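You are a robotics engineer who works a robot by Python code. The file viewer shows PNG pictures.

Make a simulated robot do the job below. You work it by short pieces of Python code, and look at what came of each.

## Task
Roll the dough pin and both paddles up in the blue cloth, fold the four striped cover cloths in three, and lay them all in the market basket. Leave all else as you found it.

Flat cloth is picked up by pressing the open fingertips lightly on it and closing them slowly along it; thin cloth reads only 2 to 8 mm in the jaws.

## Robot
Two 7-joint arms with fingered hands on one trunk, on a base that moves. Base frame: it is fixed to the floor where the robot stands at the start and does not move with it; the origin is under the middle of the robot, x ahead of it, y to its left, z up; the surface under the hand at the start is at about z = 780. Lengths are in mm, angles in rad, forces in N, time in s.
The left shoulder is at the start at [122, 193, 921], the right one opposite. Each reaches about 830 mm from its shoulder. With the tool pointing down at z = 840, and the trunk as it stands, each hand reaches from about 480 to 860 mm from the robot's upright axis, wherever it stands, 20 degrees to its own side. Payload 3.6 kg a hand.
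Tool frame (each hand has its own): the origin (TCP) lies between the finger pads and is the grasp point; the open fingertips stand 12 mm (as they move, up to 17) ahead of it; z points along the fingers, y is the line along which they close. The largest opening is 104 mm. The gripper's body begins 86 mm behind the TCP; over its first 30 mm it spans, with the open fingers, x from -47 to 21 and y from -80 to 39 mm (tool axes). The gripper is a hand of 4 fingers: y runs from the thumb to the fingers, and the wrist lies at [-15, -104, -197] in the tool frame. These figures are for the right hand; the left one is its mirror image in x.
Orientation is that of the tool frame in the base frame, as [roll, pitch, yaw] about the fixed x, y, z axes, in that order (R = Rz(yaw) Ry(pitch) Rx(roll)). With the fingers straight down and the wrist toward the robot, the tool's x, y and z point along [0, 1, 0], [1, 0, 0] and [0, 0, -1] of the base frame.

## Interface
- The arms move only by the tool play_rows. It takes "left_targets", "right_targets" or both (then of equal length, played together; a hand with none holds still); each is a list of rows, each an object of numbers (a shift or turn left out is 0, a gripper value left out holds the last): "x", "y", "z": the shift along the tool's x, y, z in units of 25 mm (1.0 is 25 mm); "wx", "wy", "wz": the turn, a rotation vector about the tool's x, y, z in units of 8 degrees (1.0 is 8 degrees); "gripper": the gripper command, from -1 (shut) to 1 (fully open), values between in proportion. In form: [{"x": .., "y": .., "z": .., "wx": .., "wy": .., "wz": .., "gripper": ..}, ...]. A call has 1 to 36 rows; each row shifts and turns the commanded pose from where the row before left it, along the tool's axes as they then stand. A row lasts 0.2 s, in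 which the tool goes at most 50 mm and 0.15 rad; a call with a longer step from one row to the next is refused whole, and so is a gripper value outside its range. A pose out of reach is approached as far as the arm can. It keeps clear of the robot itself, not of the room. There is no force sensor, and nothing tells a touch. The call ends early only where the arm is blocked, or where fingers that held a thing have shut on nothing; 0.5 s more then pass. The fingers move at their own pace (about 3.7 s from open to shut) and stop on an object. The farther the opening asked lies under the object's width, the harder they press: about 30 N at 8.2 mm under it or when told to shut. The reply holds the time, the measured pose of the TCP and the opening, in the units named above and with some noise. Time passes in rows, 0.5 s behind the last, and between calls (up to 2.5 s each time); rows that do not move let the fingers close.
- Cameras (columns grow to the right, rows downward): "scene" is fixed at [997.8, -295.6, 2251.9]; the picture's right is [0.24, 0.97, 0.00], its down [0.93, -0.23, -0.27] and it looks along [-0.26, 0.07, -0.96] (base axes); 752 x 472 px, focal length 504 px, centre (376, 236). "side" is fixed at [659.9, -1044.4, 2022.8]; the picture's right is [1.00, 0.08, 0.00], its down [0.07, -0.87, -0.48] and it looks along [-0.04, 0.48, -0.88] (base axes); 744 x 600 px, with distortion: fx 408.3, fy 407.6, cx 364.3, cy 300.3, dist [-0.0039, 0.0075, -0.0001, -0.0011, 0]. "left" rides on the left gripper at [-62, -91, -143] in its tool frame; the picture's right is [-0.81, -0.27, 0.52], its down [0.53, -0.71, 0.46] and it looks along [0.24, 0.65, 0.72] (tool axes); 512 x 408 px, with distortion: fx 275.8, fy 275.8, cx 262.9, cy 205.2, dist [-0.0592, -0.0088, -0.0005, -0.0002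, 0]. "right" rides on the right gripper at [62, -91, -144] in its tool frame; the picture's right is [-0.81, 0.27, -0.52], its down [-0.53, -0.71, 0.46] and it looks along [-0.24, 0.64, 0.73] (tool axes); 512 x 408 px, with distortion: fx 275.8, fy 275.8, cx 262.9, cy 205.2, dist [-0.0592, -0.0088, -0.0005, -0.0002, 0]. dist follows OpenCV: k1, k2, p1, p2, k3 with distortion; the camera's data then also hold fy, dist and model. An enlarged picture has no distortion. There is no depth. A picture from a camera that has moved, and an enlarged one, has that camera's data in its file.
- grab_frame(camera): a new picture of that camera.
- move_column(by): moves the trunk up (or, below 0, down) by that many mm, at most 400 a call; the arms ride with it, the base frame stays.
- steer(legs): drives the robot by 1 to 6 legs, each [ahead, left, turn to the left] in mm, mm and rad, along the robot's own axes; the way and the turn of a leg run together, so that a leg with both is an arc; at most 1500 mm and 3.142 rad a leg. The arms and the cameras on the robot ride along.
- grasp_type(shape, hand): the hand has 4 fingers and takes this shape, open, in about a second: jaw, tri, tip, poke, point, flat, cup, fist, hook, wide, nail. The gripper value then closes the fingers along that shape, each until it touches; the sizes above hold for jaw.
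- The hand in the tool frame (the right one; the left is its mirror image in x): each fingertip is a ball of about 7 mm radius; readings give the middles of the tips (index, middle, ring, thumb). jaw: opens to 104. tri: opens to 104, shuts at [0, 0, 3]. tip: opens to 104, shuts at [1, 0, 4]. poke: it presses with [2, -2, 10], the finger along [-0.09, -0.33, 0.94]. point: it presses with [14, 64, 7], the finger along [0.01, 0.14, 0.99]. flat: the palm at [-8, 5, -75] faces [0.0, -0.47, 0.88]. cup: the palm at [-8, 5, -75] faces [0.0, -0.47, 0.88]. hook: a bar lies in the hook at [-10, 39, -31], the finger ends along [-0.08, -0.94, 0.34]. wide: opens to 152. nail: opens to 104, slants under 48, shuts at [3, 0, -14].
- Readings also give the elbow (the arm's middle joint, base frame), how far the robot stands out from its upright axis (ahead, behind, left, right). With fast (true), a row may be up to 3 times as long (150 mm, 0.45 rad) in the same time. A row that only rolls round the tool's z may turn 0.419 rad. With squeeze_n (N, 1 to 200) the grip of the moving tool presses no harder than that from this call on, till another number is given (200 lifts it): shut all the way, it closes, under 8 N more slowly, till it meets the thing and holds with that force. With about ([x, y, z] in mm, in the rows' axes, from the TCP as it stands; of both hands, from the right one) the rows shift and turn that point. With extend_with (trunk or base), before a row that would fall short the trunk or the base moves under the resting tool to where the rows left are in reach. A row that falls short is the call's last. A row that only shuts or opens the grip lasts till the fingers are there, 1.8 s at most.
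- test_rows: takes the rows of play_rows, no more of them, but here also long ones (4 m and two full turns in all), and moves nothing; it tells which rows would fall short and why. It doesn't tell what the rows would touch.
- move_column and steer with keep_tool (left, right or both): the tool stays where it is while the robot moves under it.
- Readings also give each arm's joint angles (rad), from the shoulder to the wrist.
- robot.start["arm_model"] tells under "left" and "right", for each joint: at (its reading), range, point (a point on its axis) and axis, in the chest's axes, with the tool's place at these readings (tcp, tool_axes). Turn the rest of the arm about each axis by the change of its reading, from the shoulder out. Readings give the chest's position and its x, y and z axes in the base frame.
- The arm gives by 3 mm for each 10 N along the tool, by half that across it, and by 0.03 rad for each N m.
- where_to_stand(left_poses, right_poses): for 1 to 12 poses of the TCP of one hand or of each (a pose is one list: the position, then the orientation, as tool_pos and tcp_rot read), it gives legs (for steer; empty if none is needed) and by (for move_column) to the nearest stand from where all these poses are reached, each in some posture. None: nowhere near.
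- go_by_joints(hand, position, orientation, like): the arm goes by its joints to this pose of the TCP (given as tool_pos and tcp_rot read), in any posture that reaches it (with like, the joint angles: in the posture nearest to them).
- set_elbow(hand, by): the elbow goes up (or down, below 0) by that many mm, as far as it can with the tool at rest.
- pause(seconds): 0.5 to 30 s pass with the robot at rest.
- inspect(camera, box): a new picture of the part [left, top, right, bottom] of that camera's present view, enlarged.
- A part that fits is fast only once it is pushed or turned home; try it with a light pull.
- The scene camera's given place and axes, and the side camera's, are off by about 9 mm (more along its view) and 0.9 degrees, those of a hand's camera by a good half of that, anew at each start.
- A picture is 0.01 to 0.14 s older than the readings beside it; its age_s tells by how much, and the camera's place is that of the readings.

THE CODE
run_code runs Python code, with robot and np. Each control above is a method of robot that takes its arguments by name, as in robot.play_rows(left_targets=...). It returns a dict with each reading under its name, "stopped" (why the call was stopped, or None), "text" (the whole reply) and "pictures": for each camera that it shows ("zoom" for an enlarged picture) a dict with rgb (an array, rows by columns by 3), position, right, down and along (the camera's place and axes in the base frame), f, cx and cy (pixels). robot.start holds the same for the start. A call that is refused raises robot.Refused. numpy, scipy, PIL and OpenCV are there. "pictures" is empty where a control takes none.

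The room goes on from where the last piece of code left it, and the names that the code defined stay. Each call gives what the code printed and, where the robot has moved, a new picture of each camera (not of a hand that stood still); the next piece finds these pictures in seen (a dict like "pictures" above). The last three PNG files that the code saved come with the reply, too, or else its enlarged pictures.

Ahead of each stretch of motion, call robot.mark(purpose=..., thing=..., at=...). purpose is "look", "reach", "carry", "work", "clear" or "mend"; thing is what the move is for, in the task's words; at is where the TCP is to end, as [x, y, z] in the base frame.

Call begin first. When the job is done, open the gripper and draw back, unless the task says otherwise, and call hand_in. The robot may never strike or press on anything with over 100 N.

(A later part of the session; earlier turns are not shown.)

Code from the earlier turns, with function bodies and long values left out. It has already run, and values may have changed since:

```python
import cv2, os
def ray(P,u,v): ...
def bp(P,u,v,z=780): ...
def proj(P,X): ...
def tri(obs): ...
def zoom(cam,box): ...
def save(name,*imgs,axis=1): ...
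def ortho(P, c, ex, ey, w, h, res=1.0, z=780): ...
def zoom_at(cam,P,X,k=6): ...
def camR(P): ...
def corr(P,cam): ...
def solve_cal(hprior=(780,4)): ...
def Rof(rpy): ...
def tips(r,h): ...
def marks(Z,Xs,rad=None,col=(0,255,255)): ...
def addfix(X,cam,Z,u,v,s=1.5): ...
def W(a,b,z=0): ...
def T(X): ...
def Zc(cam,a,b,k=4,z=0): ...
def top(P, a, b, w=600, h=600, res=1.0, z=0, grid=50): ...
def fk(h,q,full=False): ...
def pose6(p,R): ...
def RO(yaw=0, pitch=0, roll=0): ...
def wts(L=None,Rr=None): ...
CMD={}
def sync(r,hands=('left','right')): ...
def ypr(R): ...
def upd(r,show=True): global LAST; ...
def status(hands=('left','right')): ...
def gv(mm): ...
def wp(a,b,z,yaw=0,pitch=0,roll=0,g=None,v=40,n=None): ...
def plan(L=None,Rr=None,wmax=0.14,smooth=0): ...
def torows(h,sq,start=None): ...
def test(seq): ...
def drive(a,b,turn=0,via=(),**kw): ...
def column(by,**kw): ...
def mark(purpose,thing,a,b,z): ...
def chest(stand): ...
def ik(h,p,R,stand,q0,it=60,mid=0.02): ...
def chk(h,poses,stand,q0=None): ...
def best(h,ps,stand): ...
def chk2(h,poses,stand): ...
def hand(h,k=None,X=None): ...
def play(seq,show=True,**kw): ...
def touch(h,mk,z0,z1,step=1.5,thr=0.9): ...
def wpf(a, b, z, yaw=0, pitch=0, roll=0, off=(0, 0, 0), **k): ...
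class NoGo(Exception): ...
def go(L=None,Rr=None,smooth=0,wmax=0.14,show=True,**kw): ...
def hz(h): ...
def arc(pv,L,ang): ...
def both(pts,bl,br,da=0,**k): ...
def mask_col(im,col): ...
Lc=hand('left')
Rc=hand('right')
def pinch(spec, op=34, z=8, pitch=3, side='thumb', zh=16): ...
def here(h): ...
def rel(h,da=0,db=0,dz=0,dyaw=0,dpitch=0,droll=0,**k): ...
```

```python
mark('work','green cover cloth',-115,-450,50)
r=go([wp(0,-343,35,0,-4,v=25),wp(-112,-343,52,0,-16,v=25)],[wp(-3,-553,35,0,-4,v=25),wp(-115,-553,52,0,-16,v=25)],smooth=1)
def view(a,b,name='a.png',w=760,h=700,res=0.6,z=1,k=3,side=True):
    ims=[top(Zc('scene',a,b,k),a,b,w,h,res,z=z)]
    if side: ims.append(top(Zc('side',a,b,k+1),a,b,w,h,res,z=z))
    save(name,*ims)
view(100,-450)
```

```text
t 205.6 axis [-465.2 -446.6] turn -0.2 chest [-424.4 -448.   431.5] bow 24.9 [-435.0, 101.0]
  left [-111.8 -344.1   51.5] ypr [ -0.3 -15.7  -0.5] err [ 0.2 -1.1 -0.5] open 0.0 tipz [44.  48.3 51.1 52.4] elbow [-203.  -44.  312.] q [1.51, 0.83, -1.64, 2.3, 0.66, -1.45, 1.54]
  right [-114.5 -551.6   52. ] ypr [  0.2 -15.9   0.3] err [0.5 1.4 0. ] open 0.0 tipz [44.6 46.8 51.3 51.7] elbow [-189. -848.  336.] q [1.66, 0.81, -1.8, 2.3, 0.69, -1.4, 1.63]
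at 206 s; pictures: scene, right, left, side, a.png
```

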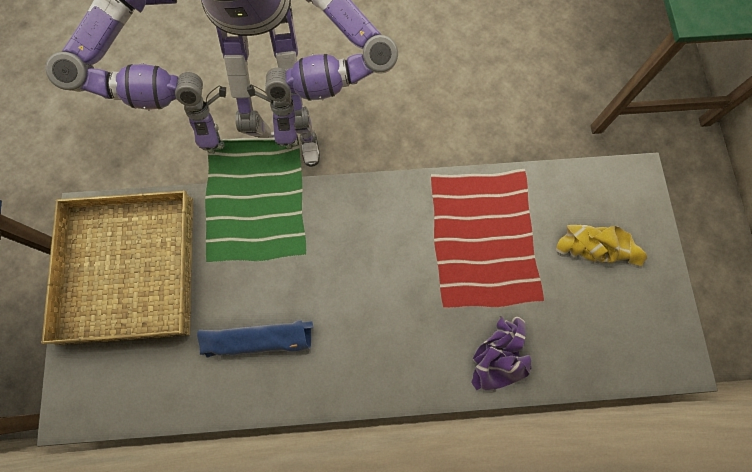

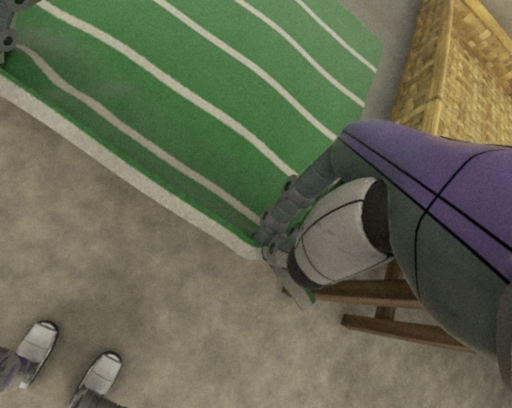

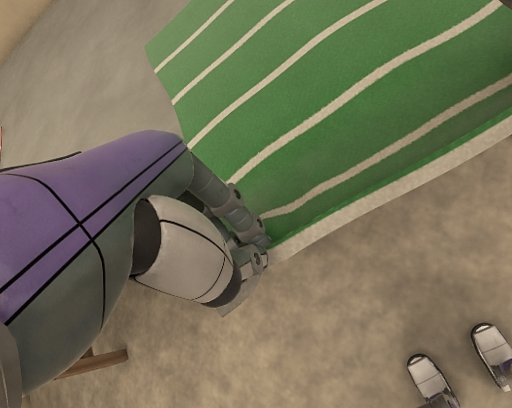

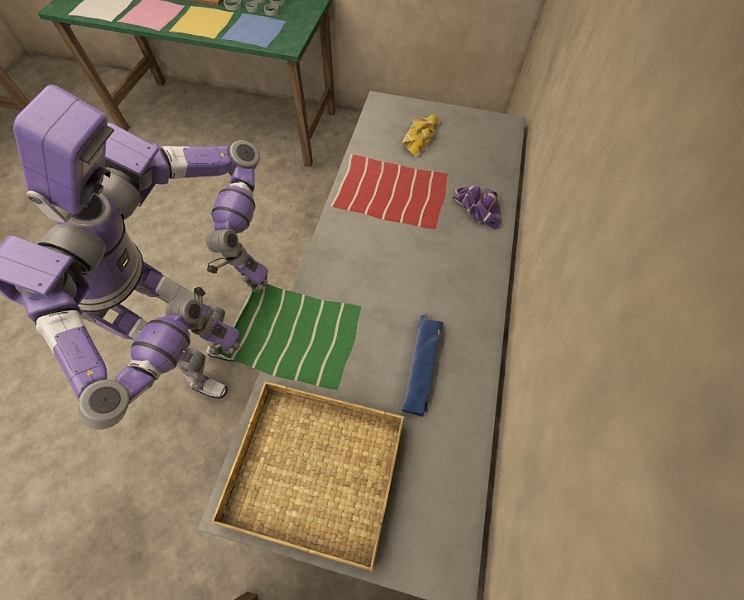

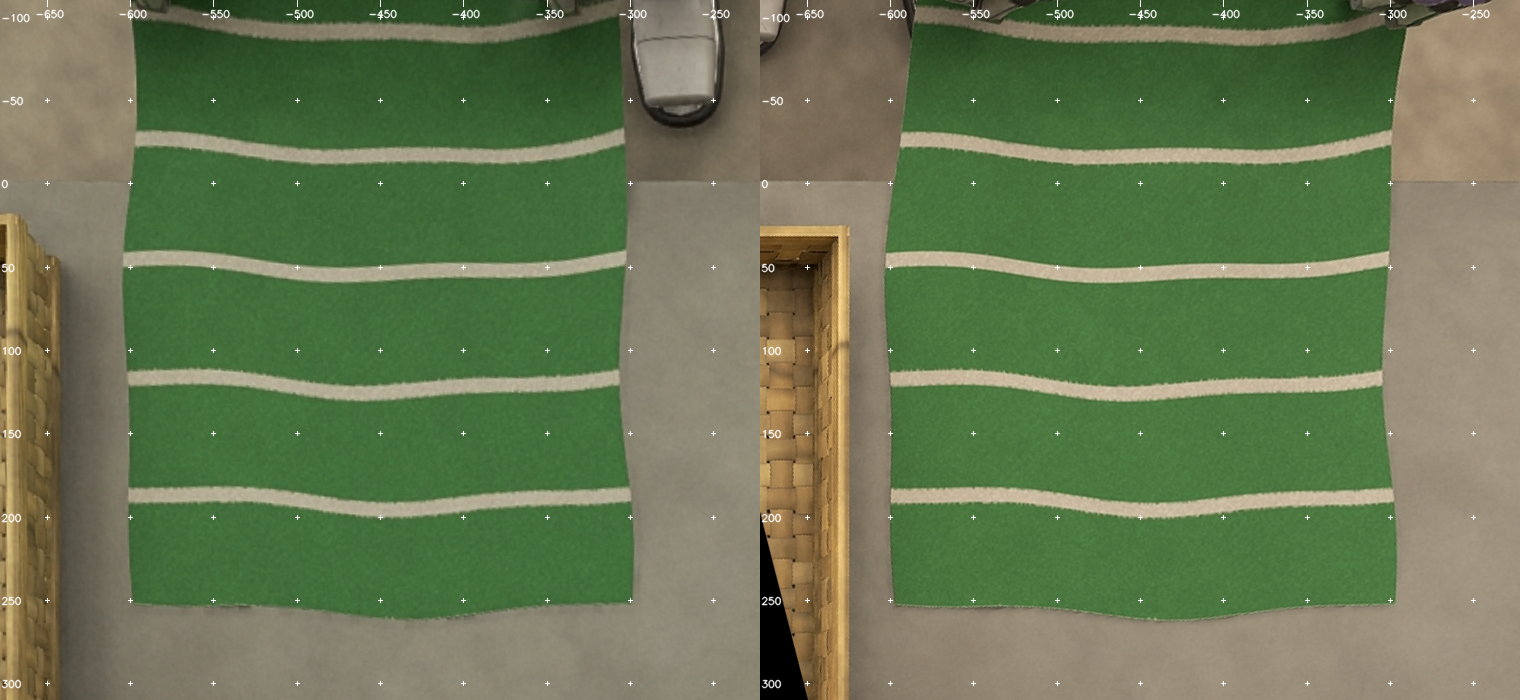

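```python
oP=(0,4,9)
def arcs(pts,bl,br,dl=0,dr=0,off=oP,yl=0,yr=0,v=22):
    return [wpf(p[0]+dl,bl,p[1],yl,p[2],off=off,v=p[3] if len(p)>3 else v) for p in pts],[wpf(p[0]+dr,br,p[1],yr,p[2],off=off,v=p[3] if len(p)>3 else v) for p in pts]
mark('work','green cover cloth',65,-450,22)
r=go(*arcs([(-92,78,-20),(-56,102,-24),(-18,108,-28),(18,94,-32),(46,58,-36),(60,26,-38,14),(64,14,-38,7)],-343,-553,1,-2),smooth=1)
view(100,-450)
save('b.png',hz('right'),hz('left'),Zc('side',40,-480,5,20))
```

```text
t 209.3 axis [-465.2 -446.6] turn -0.2 chest [-424.5 -447.9  431.6] bow 24.9 [-435.0, 101.0]
  left [  67.7 -344.1   23. ] ypr [  0.2 -37.8  -0.1] err [ 0.3 -1.1 -0.6] open 0.0 tipz [12.4 18.9 22.3 22. ] elbow [-125. -170.  313.] q [1.62, 0.37, -1.48, 1.06, 1.3, -1.36, 0.7]
  right [  65.1 -551.2   23.9] ypr [  0.2 -38.    0. ] err [0.7 1.8 0.3] open 0.0 tipz [13.7 16.2 23.  22. ] elbow [-120. -727.  329.] q [1.7, 0.37, -1.62, 1.07, 1.4, -1.3, 0.72]
at 209 s; pictures: scene, right, left, side, a.png, b.png
```

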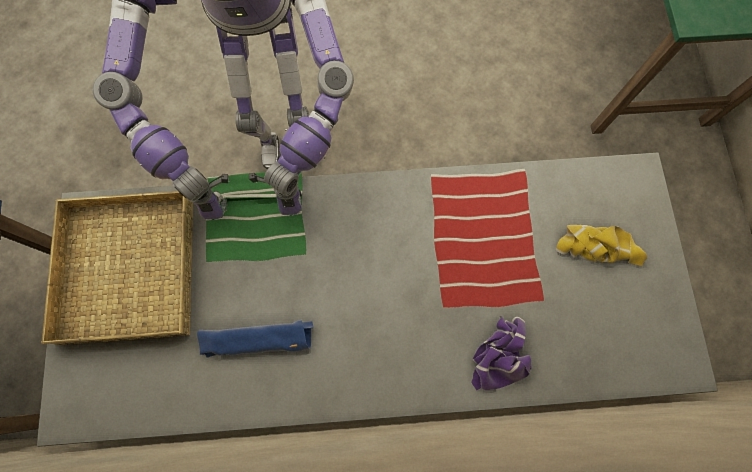

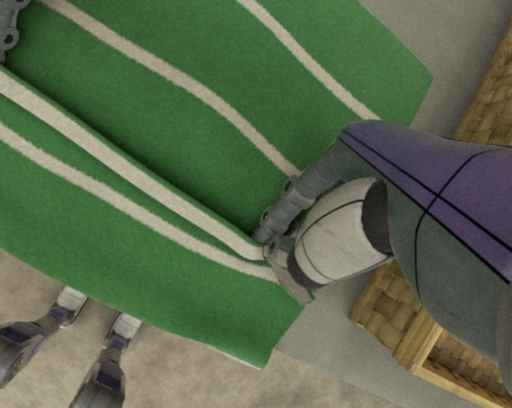

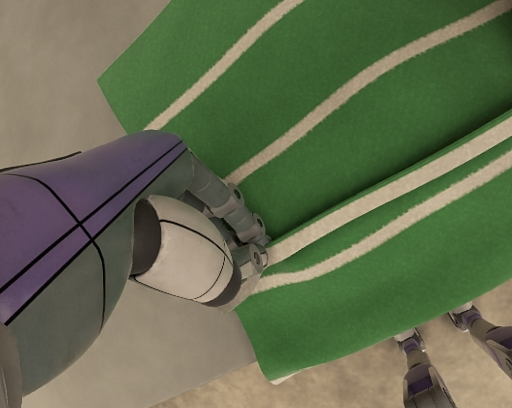

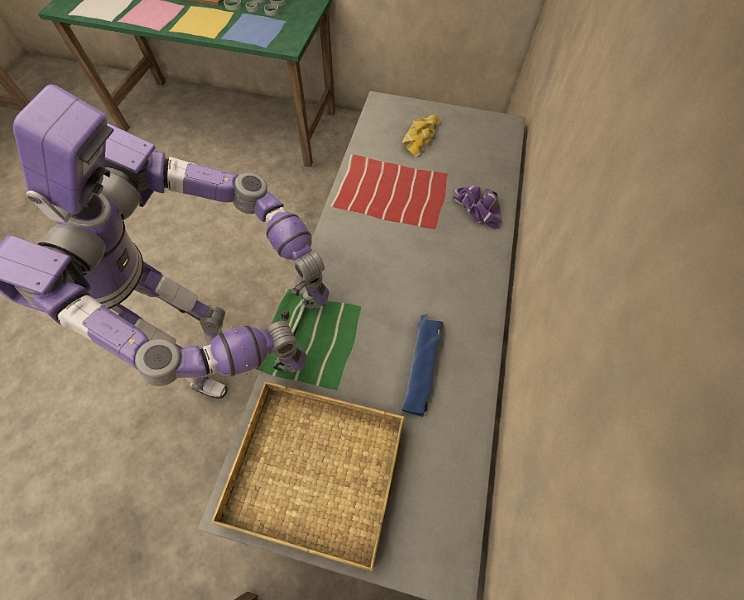

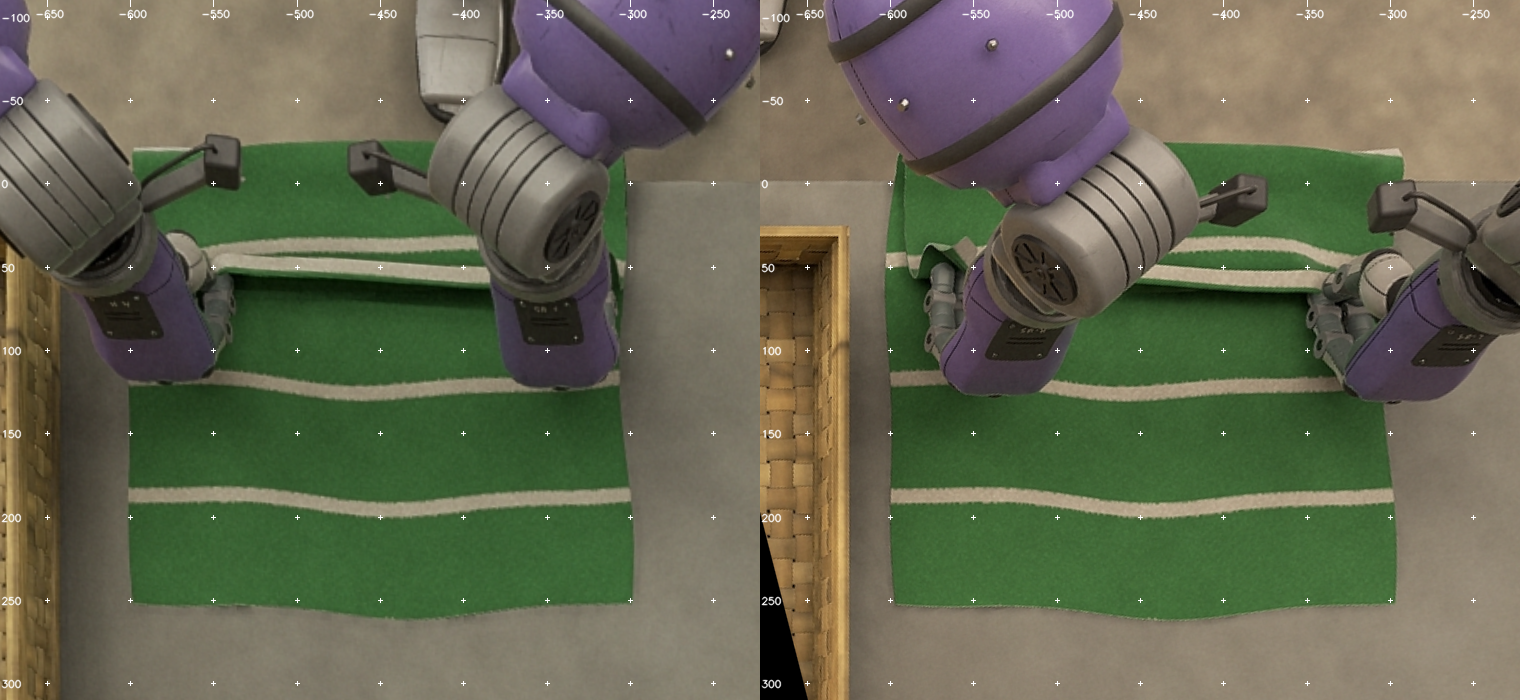

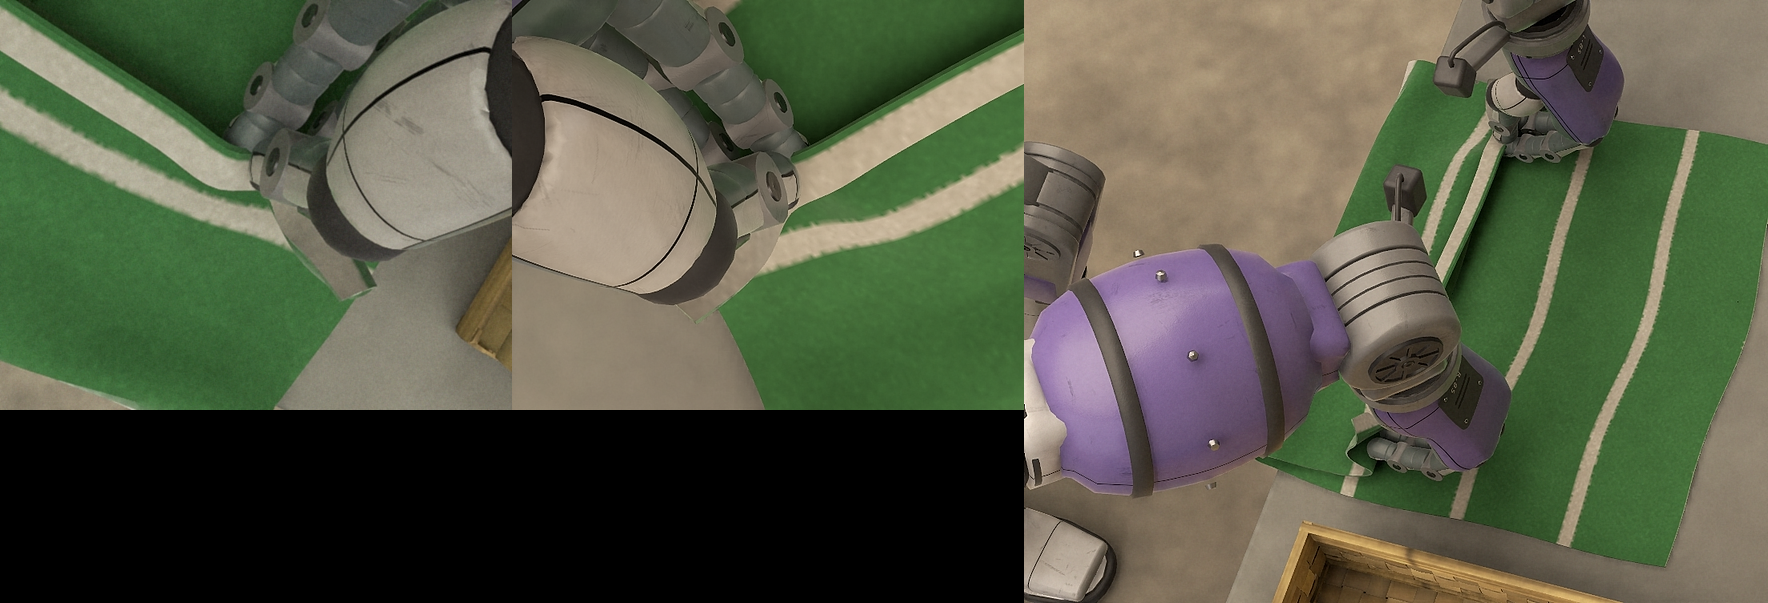

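```python
r=go([rel('left',-8,0,0,v=5)],[rel('right',-7,0,0,v=5)],show=False)
def release_fwd(hands=('left','right'),dist=48):
    Wd={}
    for h in hands:
        p,e=here(h)
        Wd[h]=[wp(p[0]+6,p[1],p[2]+1,e[0],e[1]+4,g=20,n=4),wp(p[0]+dist,p[1],p[2]+2,e[0],-20,v=9)]
    return Wd
mark('clear','green cover cloth',230,-450,30)
Wd=release_fwd()
r=go(Wd['left']+[wp(150,-345,42,0,-10,v=25,g=40),wp(228,-345,30,0,2.5,v=25)],Wd['right']+[wp(150,-553,42,0,-10,v=25,g=40),wp(228,-553,30,0,2.5,v=25)],smooth=1)
view(100,-450)
Lc=hand('left'); Rc=hand('right')
save('b.png',top(Lc,240,-450,800,220,0.5,z=1),top(Rc,240,-450,800,220,0.5,z=1),axis=0)
```

```text
t 213.7 axis [-465.2 -446.6] turn -0.2 chest [-424.2 -448.   431.7] bow 24.9 [-435.0, 101.0]
  left [ 228.1 -343.8   29.9] ypr [-0.   2.2  0. ] err [ 0.1  1.2 -0.1] open 39.4 tipz [27.1 27.2 30.6 26.2] elbow [-122. -188.  310.] q [1.62, 0.31, -1.53, 0.92, 0.76, -0.79, 0.93]
  right [ 228.4 -552.8   30.3] ypr [ 0.2  2.4 -0.2] err [0.4 0.2 0.3] open 40.0 tipz [27.2 28.2 30.5 26.9] elbow [-116. -707.  324.] q [1.69, 0.3, -1.68, 0.92, 0.84, -0.74, 1.0]
at 214 s; pictures: scene, right, left, side, a.png, b.png
```

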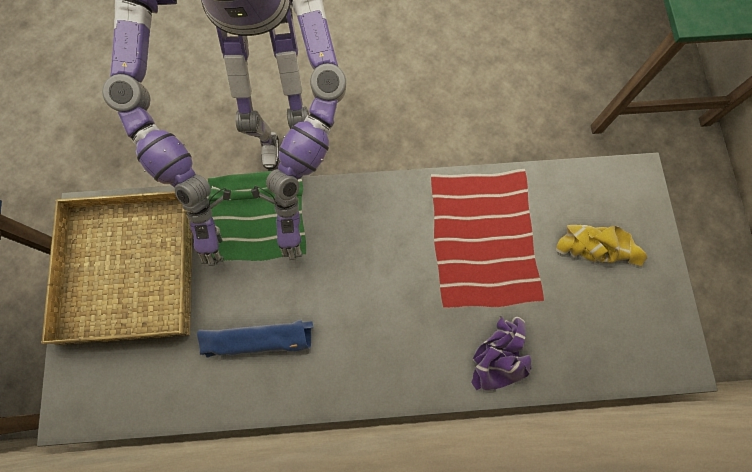

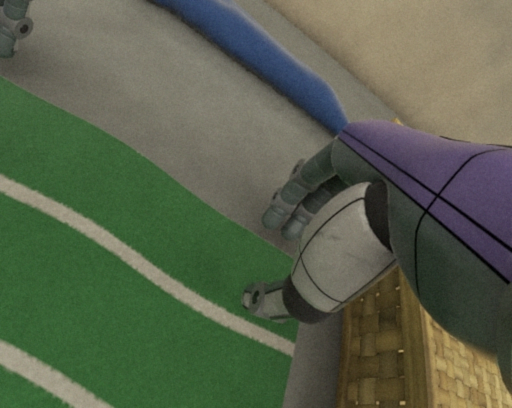

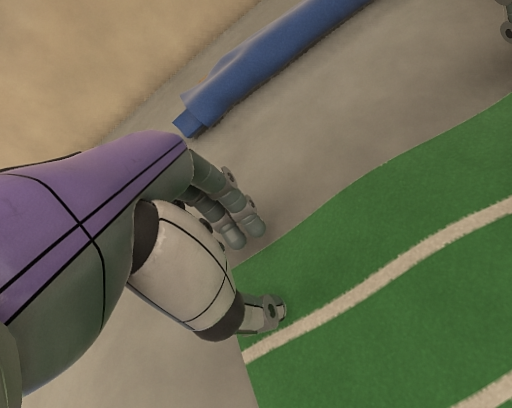

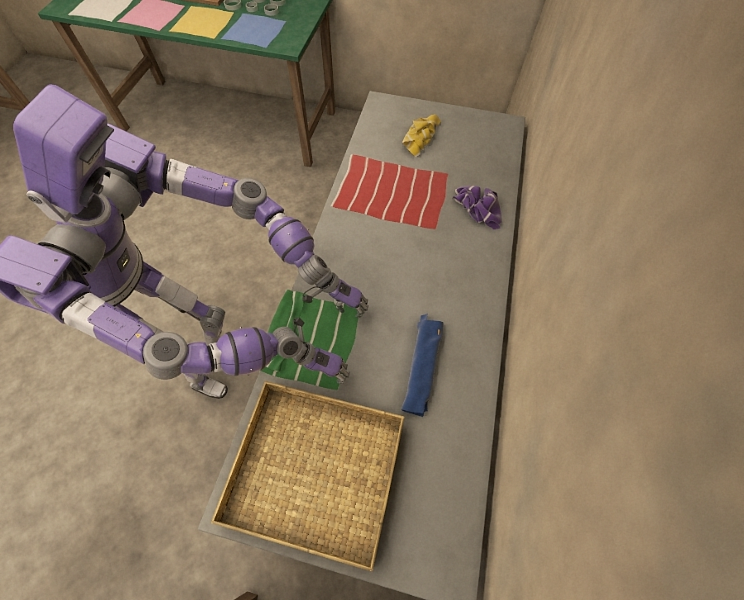

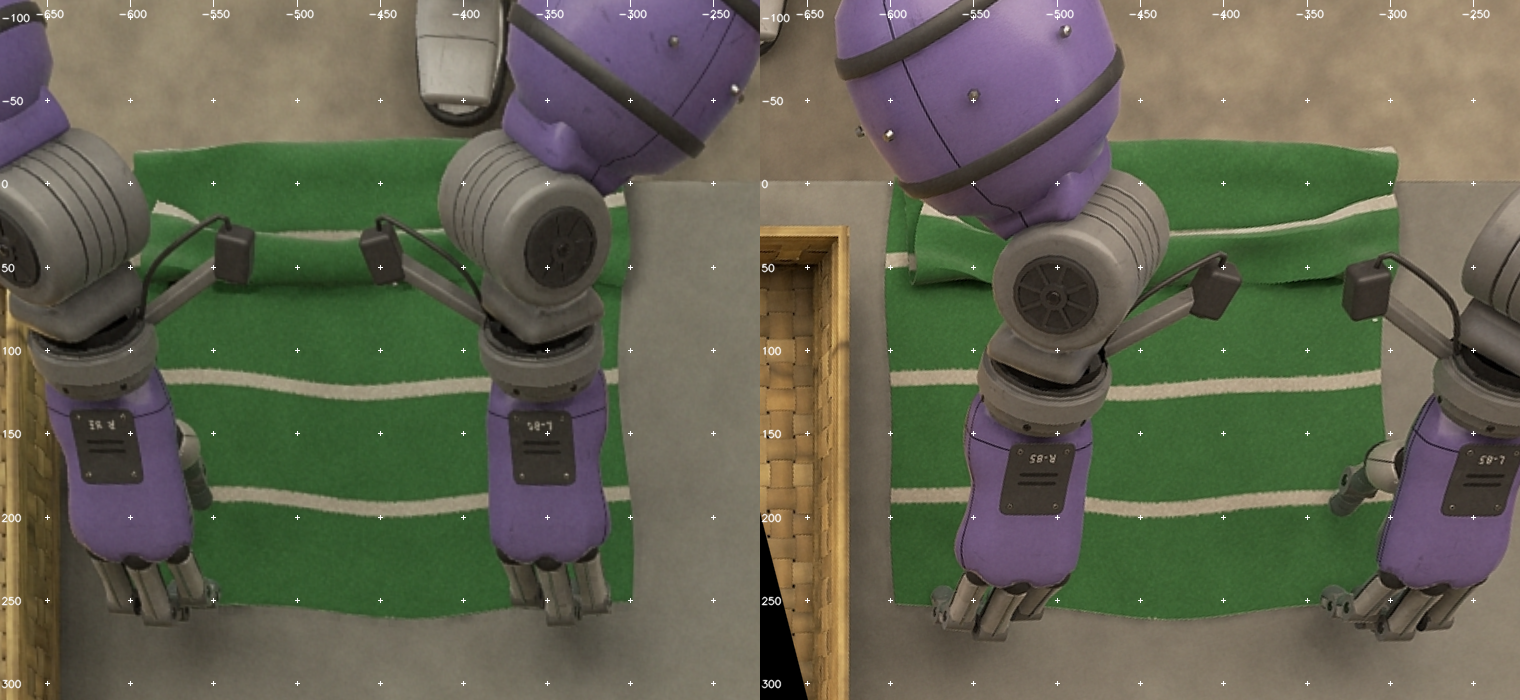

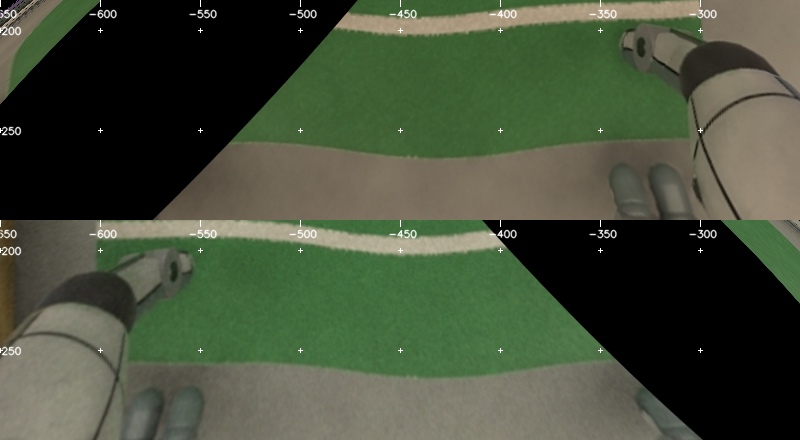

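```python
save('a.png',Zc('side',30,-360,6,5),Zc('side',30,-560,6,5))
save('b.png',Zc('scene',30,-450,6,5))
```

```text
at 214 s; pictures: a.png, b.png
```

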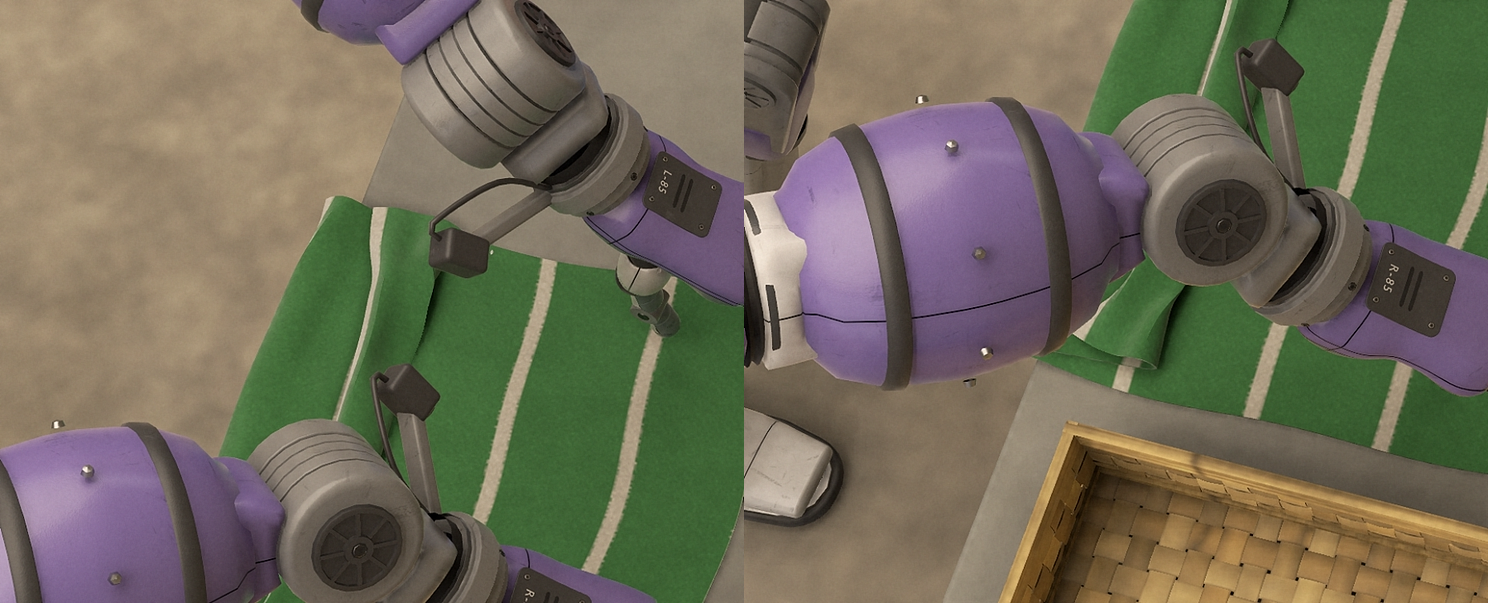

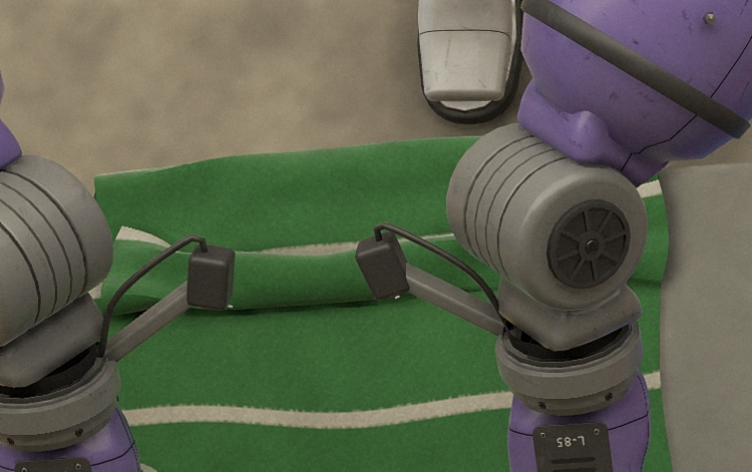

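```python
mark('mend','green cover cloth',150,-450,35)
oT=(0,-58.5,2.5)
pts=[(60,40,10,40),(6,24,16,25),(8,10.6,16,6),(70,10.6,16,8),(100,16,16,10)]
Lw=[wpf(p[0],-353,p[1],0,p[2],off=oT,v=p[3],g=104) for p in pts]; Rw=[wpf(p[0],-547,p[1],0,p[2],off=oT,v=p[3],g=104) for p in pts]
r=go(Lw,Rw)
view(100,-450)
save('b.png',hand('right'),hand('left'),Zc('side',40,-450,5,5))
```

```text
t 218.4 axis [-465.2 -446.6] turn -0.2 chest [-424.1 -448.1  430.8] bow 25.0 [-435.0, 101.0]
  left [ 155.4 -352.4   34.1] ypr [-0.  15.9  0.1] err [-0.2  0.6 -0.4] open 97.7 tipz [46.8 46.9 50.4 16.1] elbow [-161. -115.  285.] q [1.5, 0.56, -1.57, 1.53, 0.17, -0.98, 1.48]
  right [ 155.9 -547.3   34. ] ypr [ 0.2 15.9 -0.3] err [ 0.4 -0.3 -0.5] open 96.6 tipz [45.2 46.1 50.6 16.4] elbow [-150. -781.  307.] q [1.6, 0.56, -1.72, 1.53, 0.2, -0.96, 1.58]
at 219 s; pictures: scene, right, left, side, a.png, b.png
```

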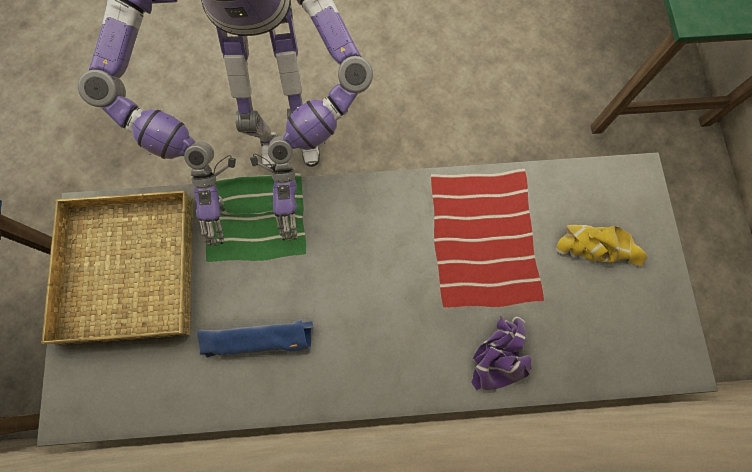

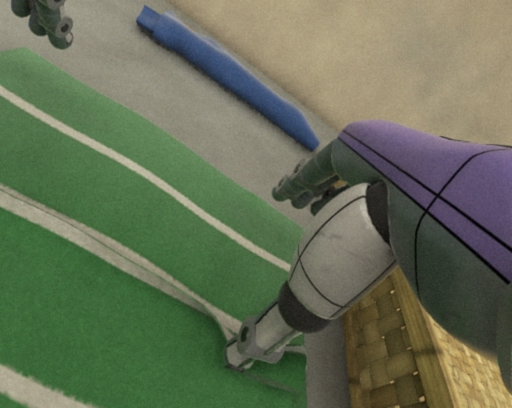

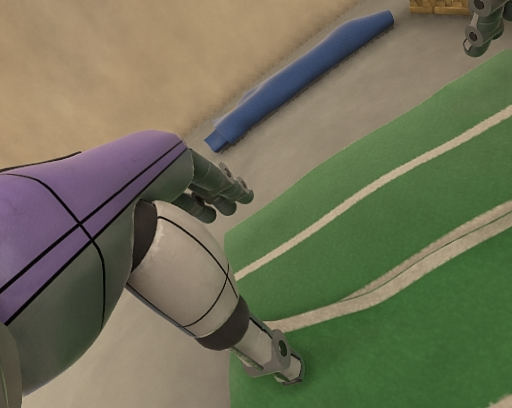

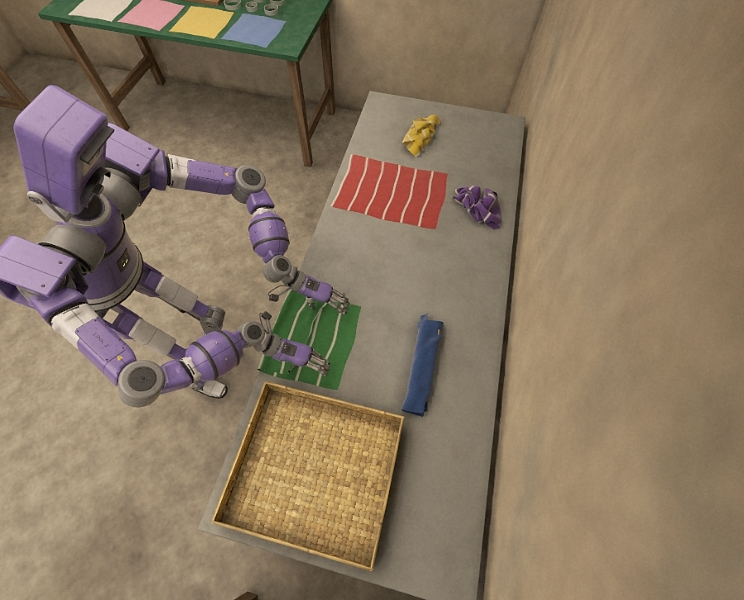

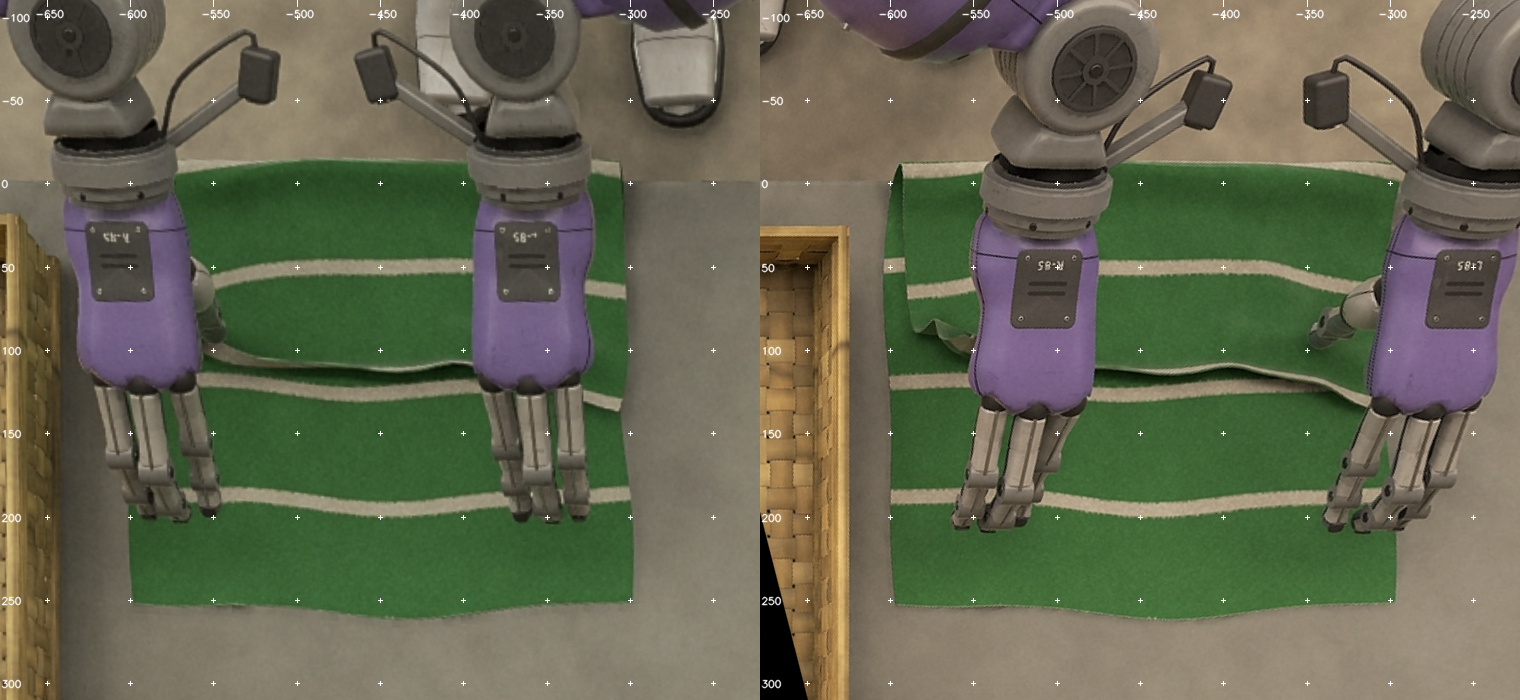

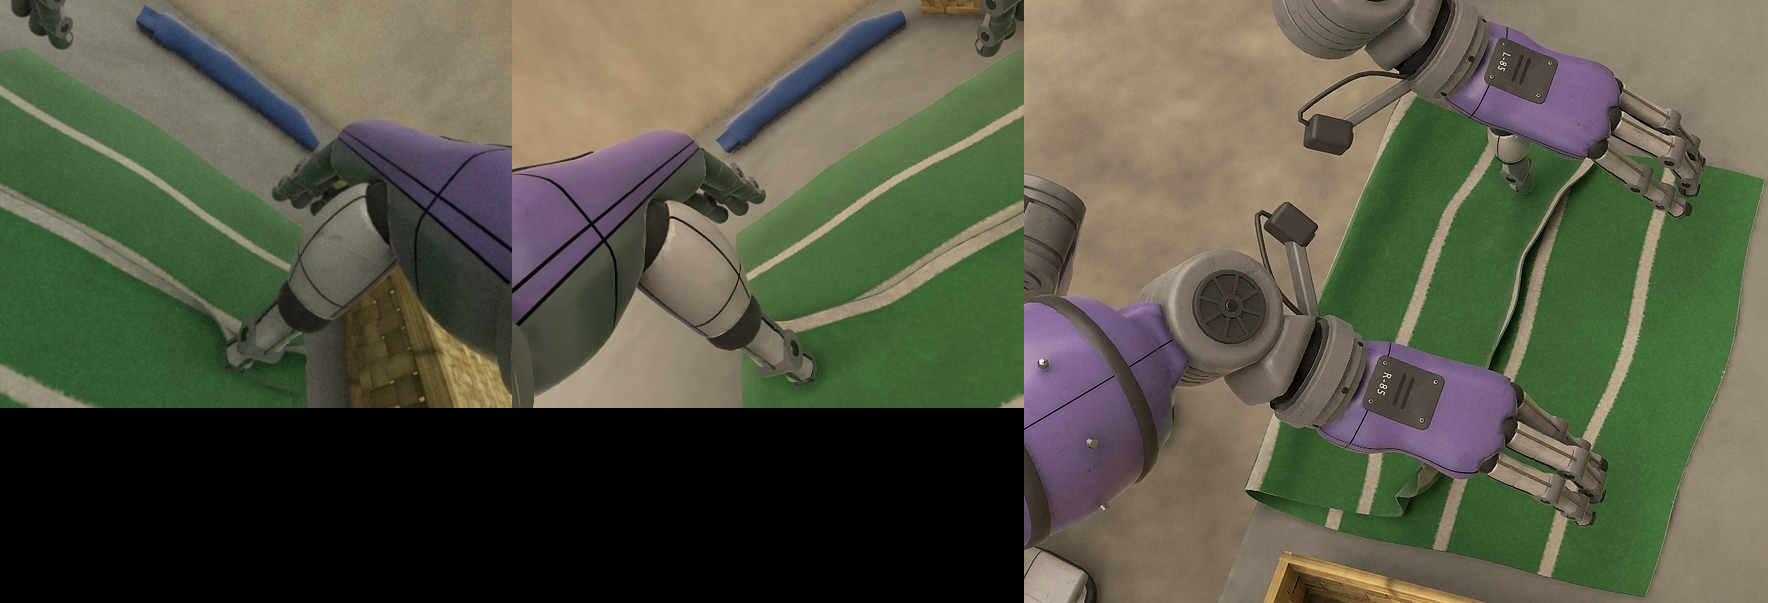

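```python
r=go([wpf(100,-353,22,0,16,off=oT,v=8),wpf(90,-353,30,0,16,off=oT,v=12)],[wpf(116,-551,24,0,16,off=oT,v=8),wpf(112,-553,46,0,16,off=oT,v=12)])
view(100,-450)
save('b.png',hand('right'),hand('left'),Zc('side',40,-480,6,5))
```

```text
t 222.8 axis [-465.2 -446.6] turn -0.2 chest [-424.  -448.   430.8] bow 25.0 [-435.0, 101.0]
  left [ 145.7 -351.8   47.7] ypr [-0.  15.9  0.1] err [ 0.1  1.2 -0.8] open 97.7 tipz [60.4 60.5 64.  29.7] elbow [-164. -107.  290.] q [1.51, 0.59, -1.56, 1.61, 0.18, -1.03, 1.47]
  right [ 168.3 -553.6   64.5] ypr [ 0.2 15.9 -0.3] err [ 0.8 -0.6 -0. ] open 96.6 tipz [75.8 76.6 81.1 46.9] elbow [-146. -787.  326.] q [1.67, 0.58, -1.72, 1.55, 0.28, -0.96, 1.53]
at 224 s; pictures: scene, right, left, side, a.png, b.png
```

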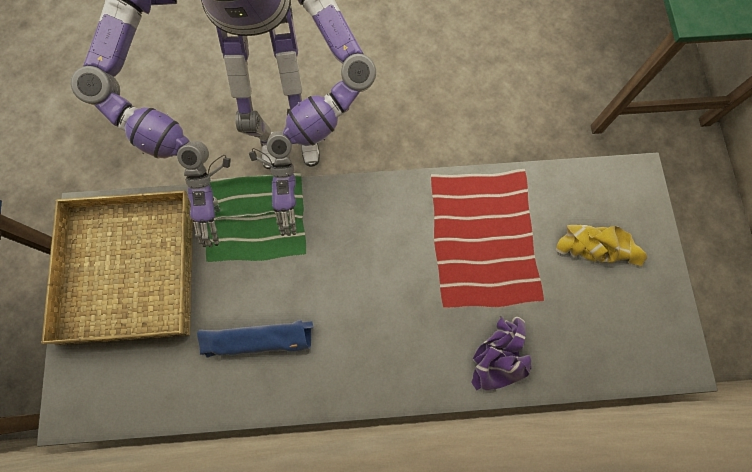

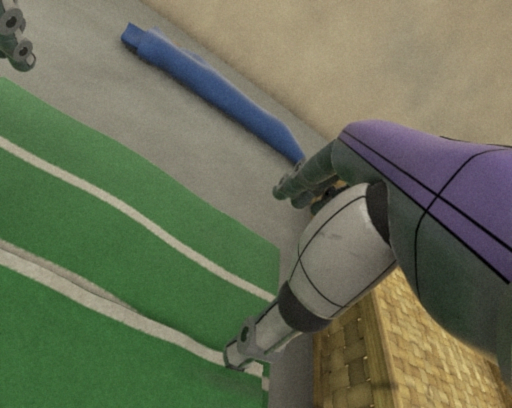

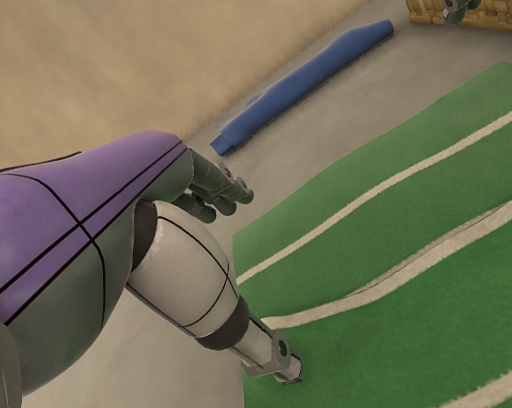

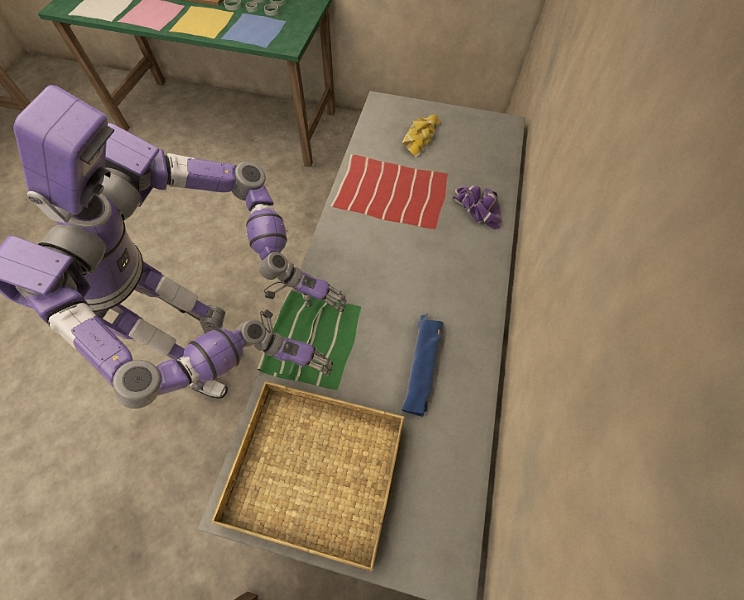

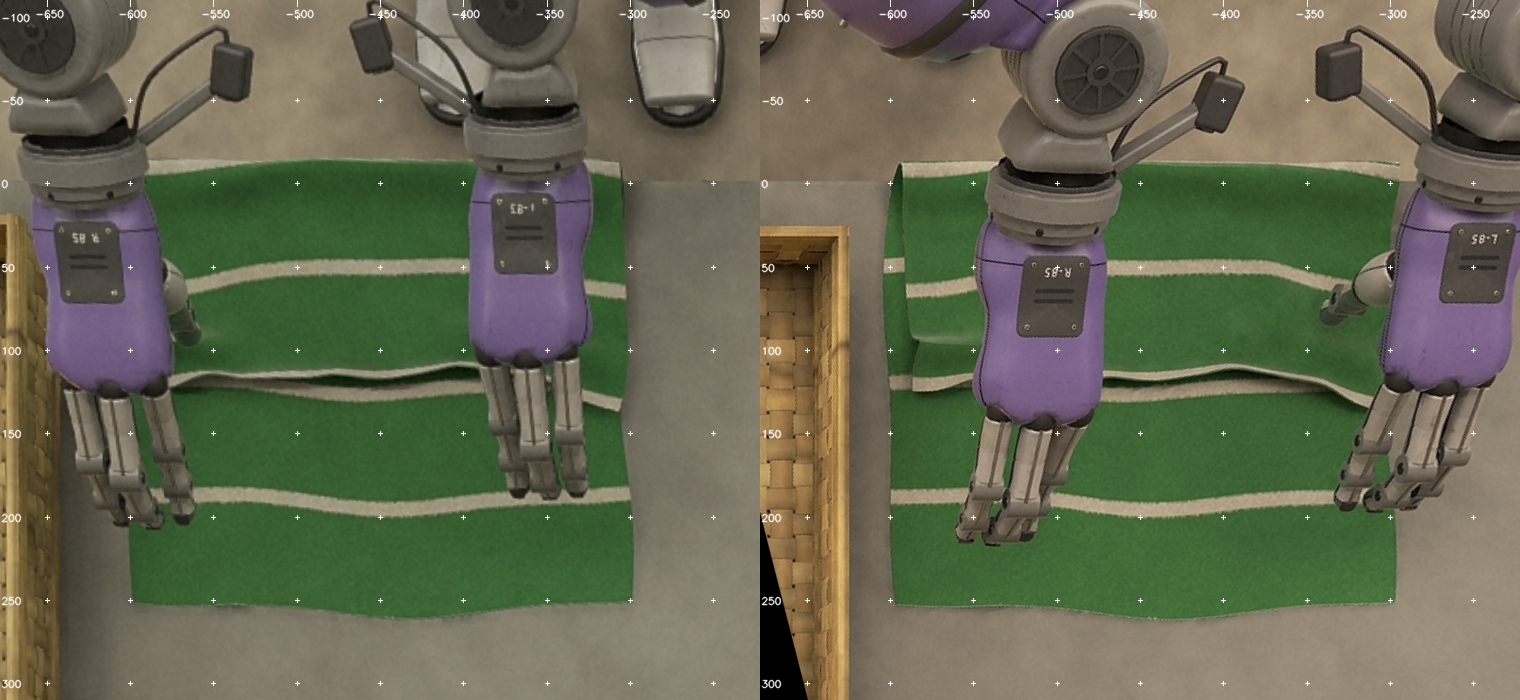

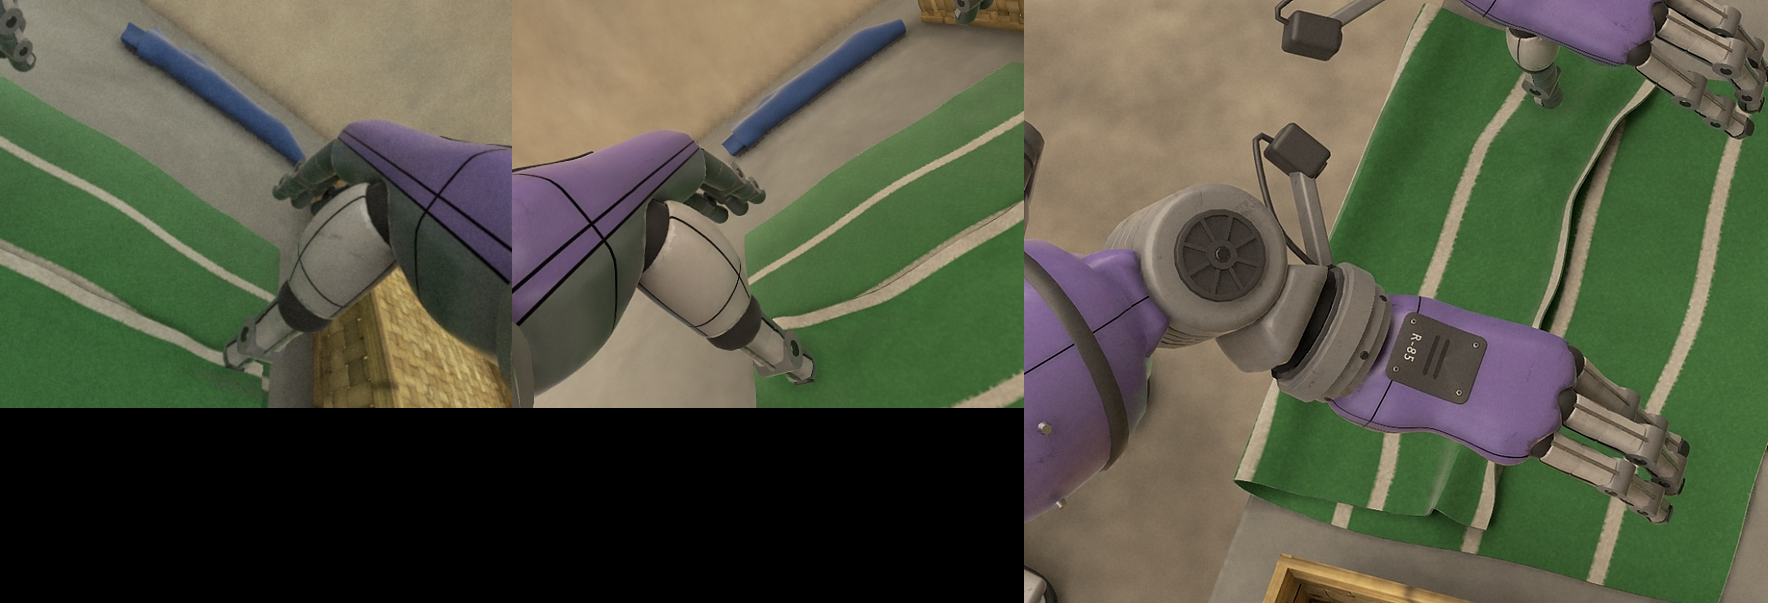

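```python
r=go([wpf(76,-353,14,0,16,off=oT,v=14),wpf(75,-353,7.5,0,16,off=oT,v=4),wpf(50,-353,7.5,0,16,off=oT,v=5)],[wpf(76,-548,14,0,16,off=oT,v=14),wpf(75,-548,7.5,0,16,off=oT,v=4),wpf(52,-551,7.5,0,16,off=oT,v=5)])
view(100,-450)
```

```text
t 228.7 axis [-465.2 -446.6] turn -0.2 chest [-424.2 -448.   431.3] bow 25.0 [-435.0, 101.0]
  left [ 105.6 -352.    25.5] ypr [-0.  15.8  0.1] err [ 0.1  1.  -0.5] open 98.3 tipz [38.1 38.1 41.6  7.6] elbow [-179.  -95.  277.] q [1.44, 0.63, -1.59, 1.72, 0.08, -1.09, 1.55]
  right [ 107.8 -550.9   25.8] ypr [ 0.  15.9 -0.3] err [ 0.3  0.1 -0.2] open 96.3 tipz [38.6 37.9 42.4  9. ] elbow [-167. -802.  301.] q [1.56, 0.63, -1.74, 1.72, 0.1, -1.07, 1.66]
at 229 s; pictures: scene, right, left, side, a.png
```

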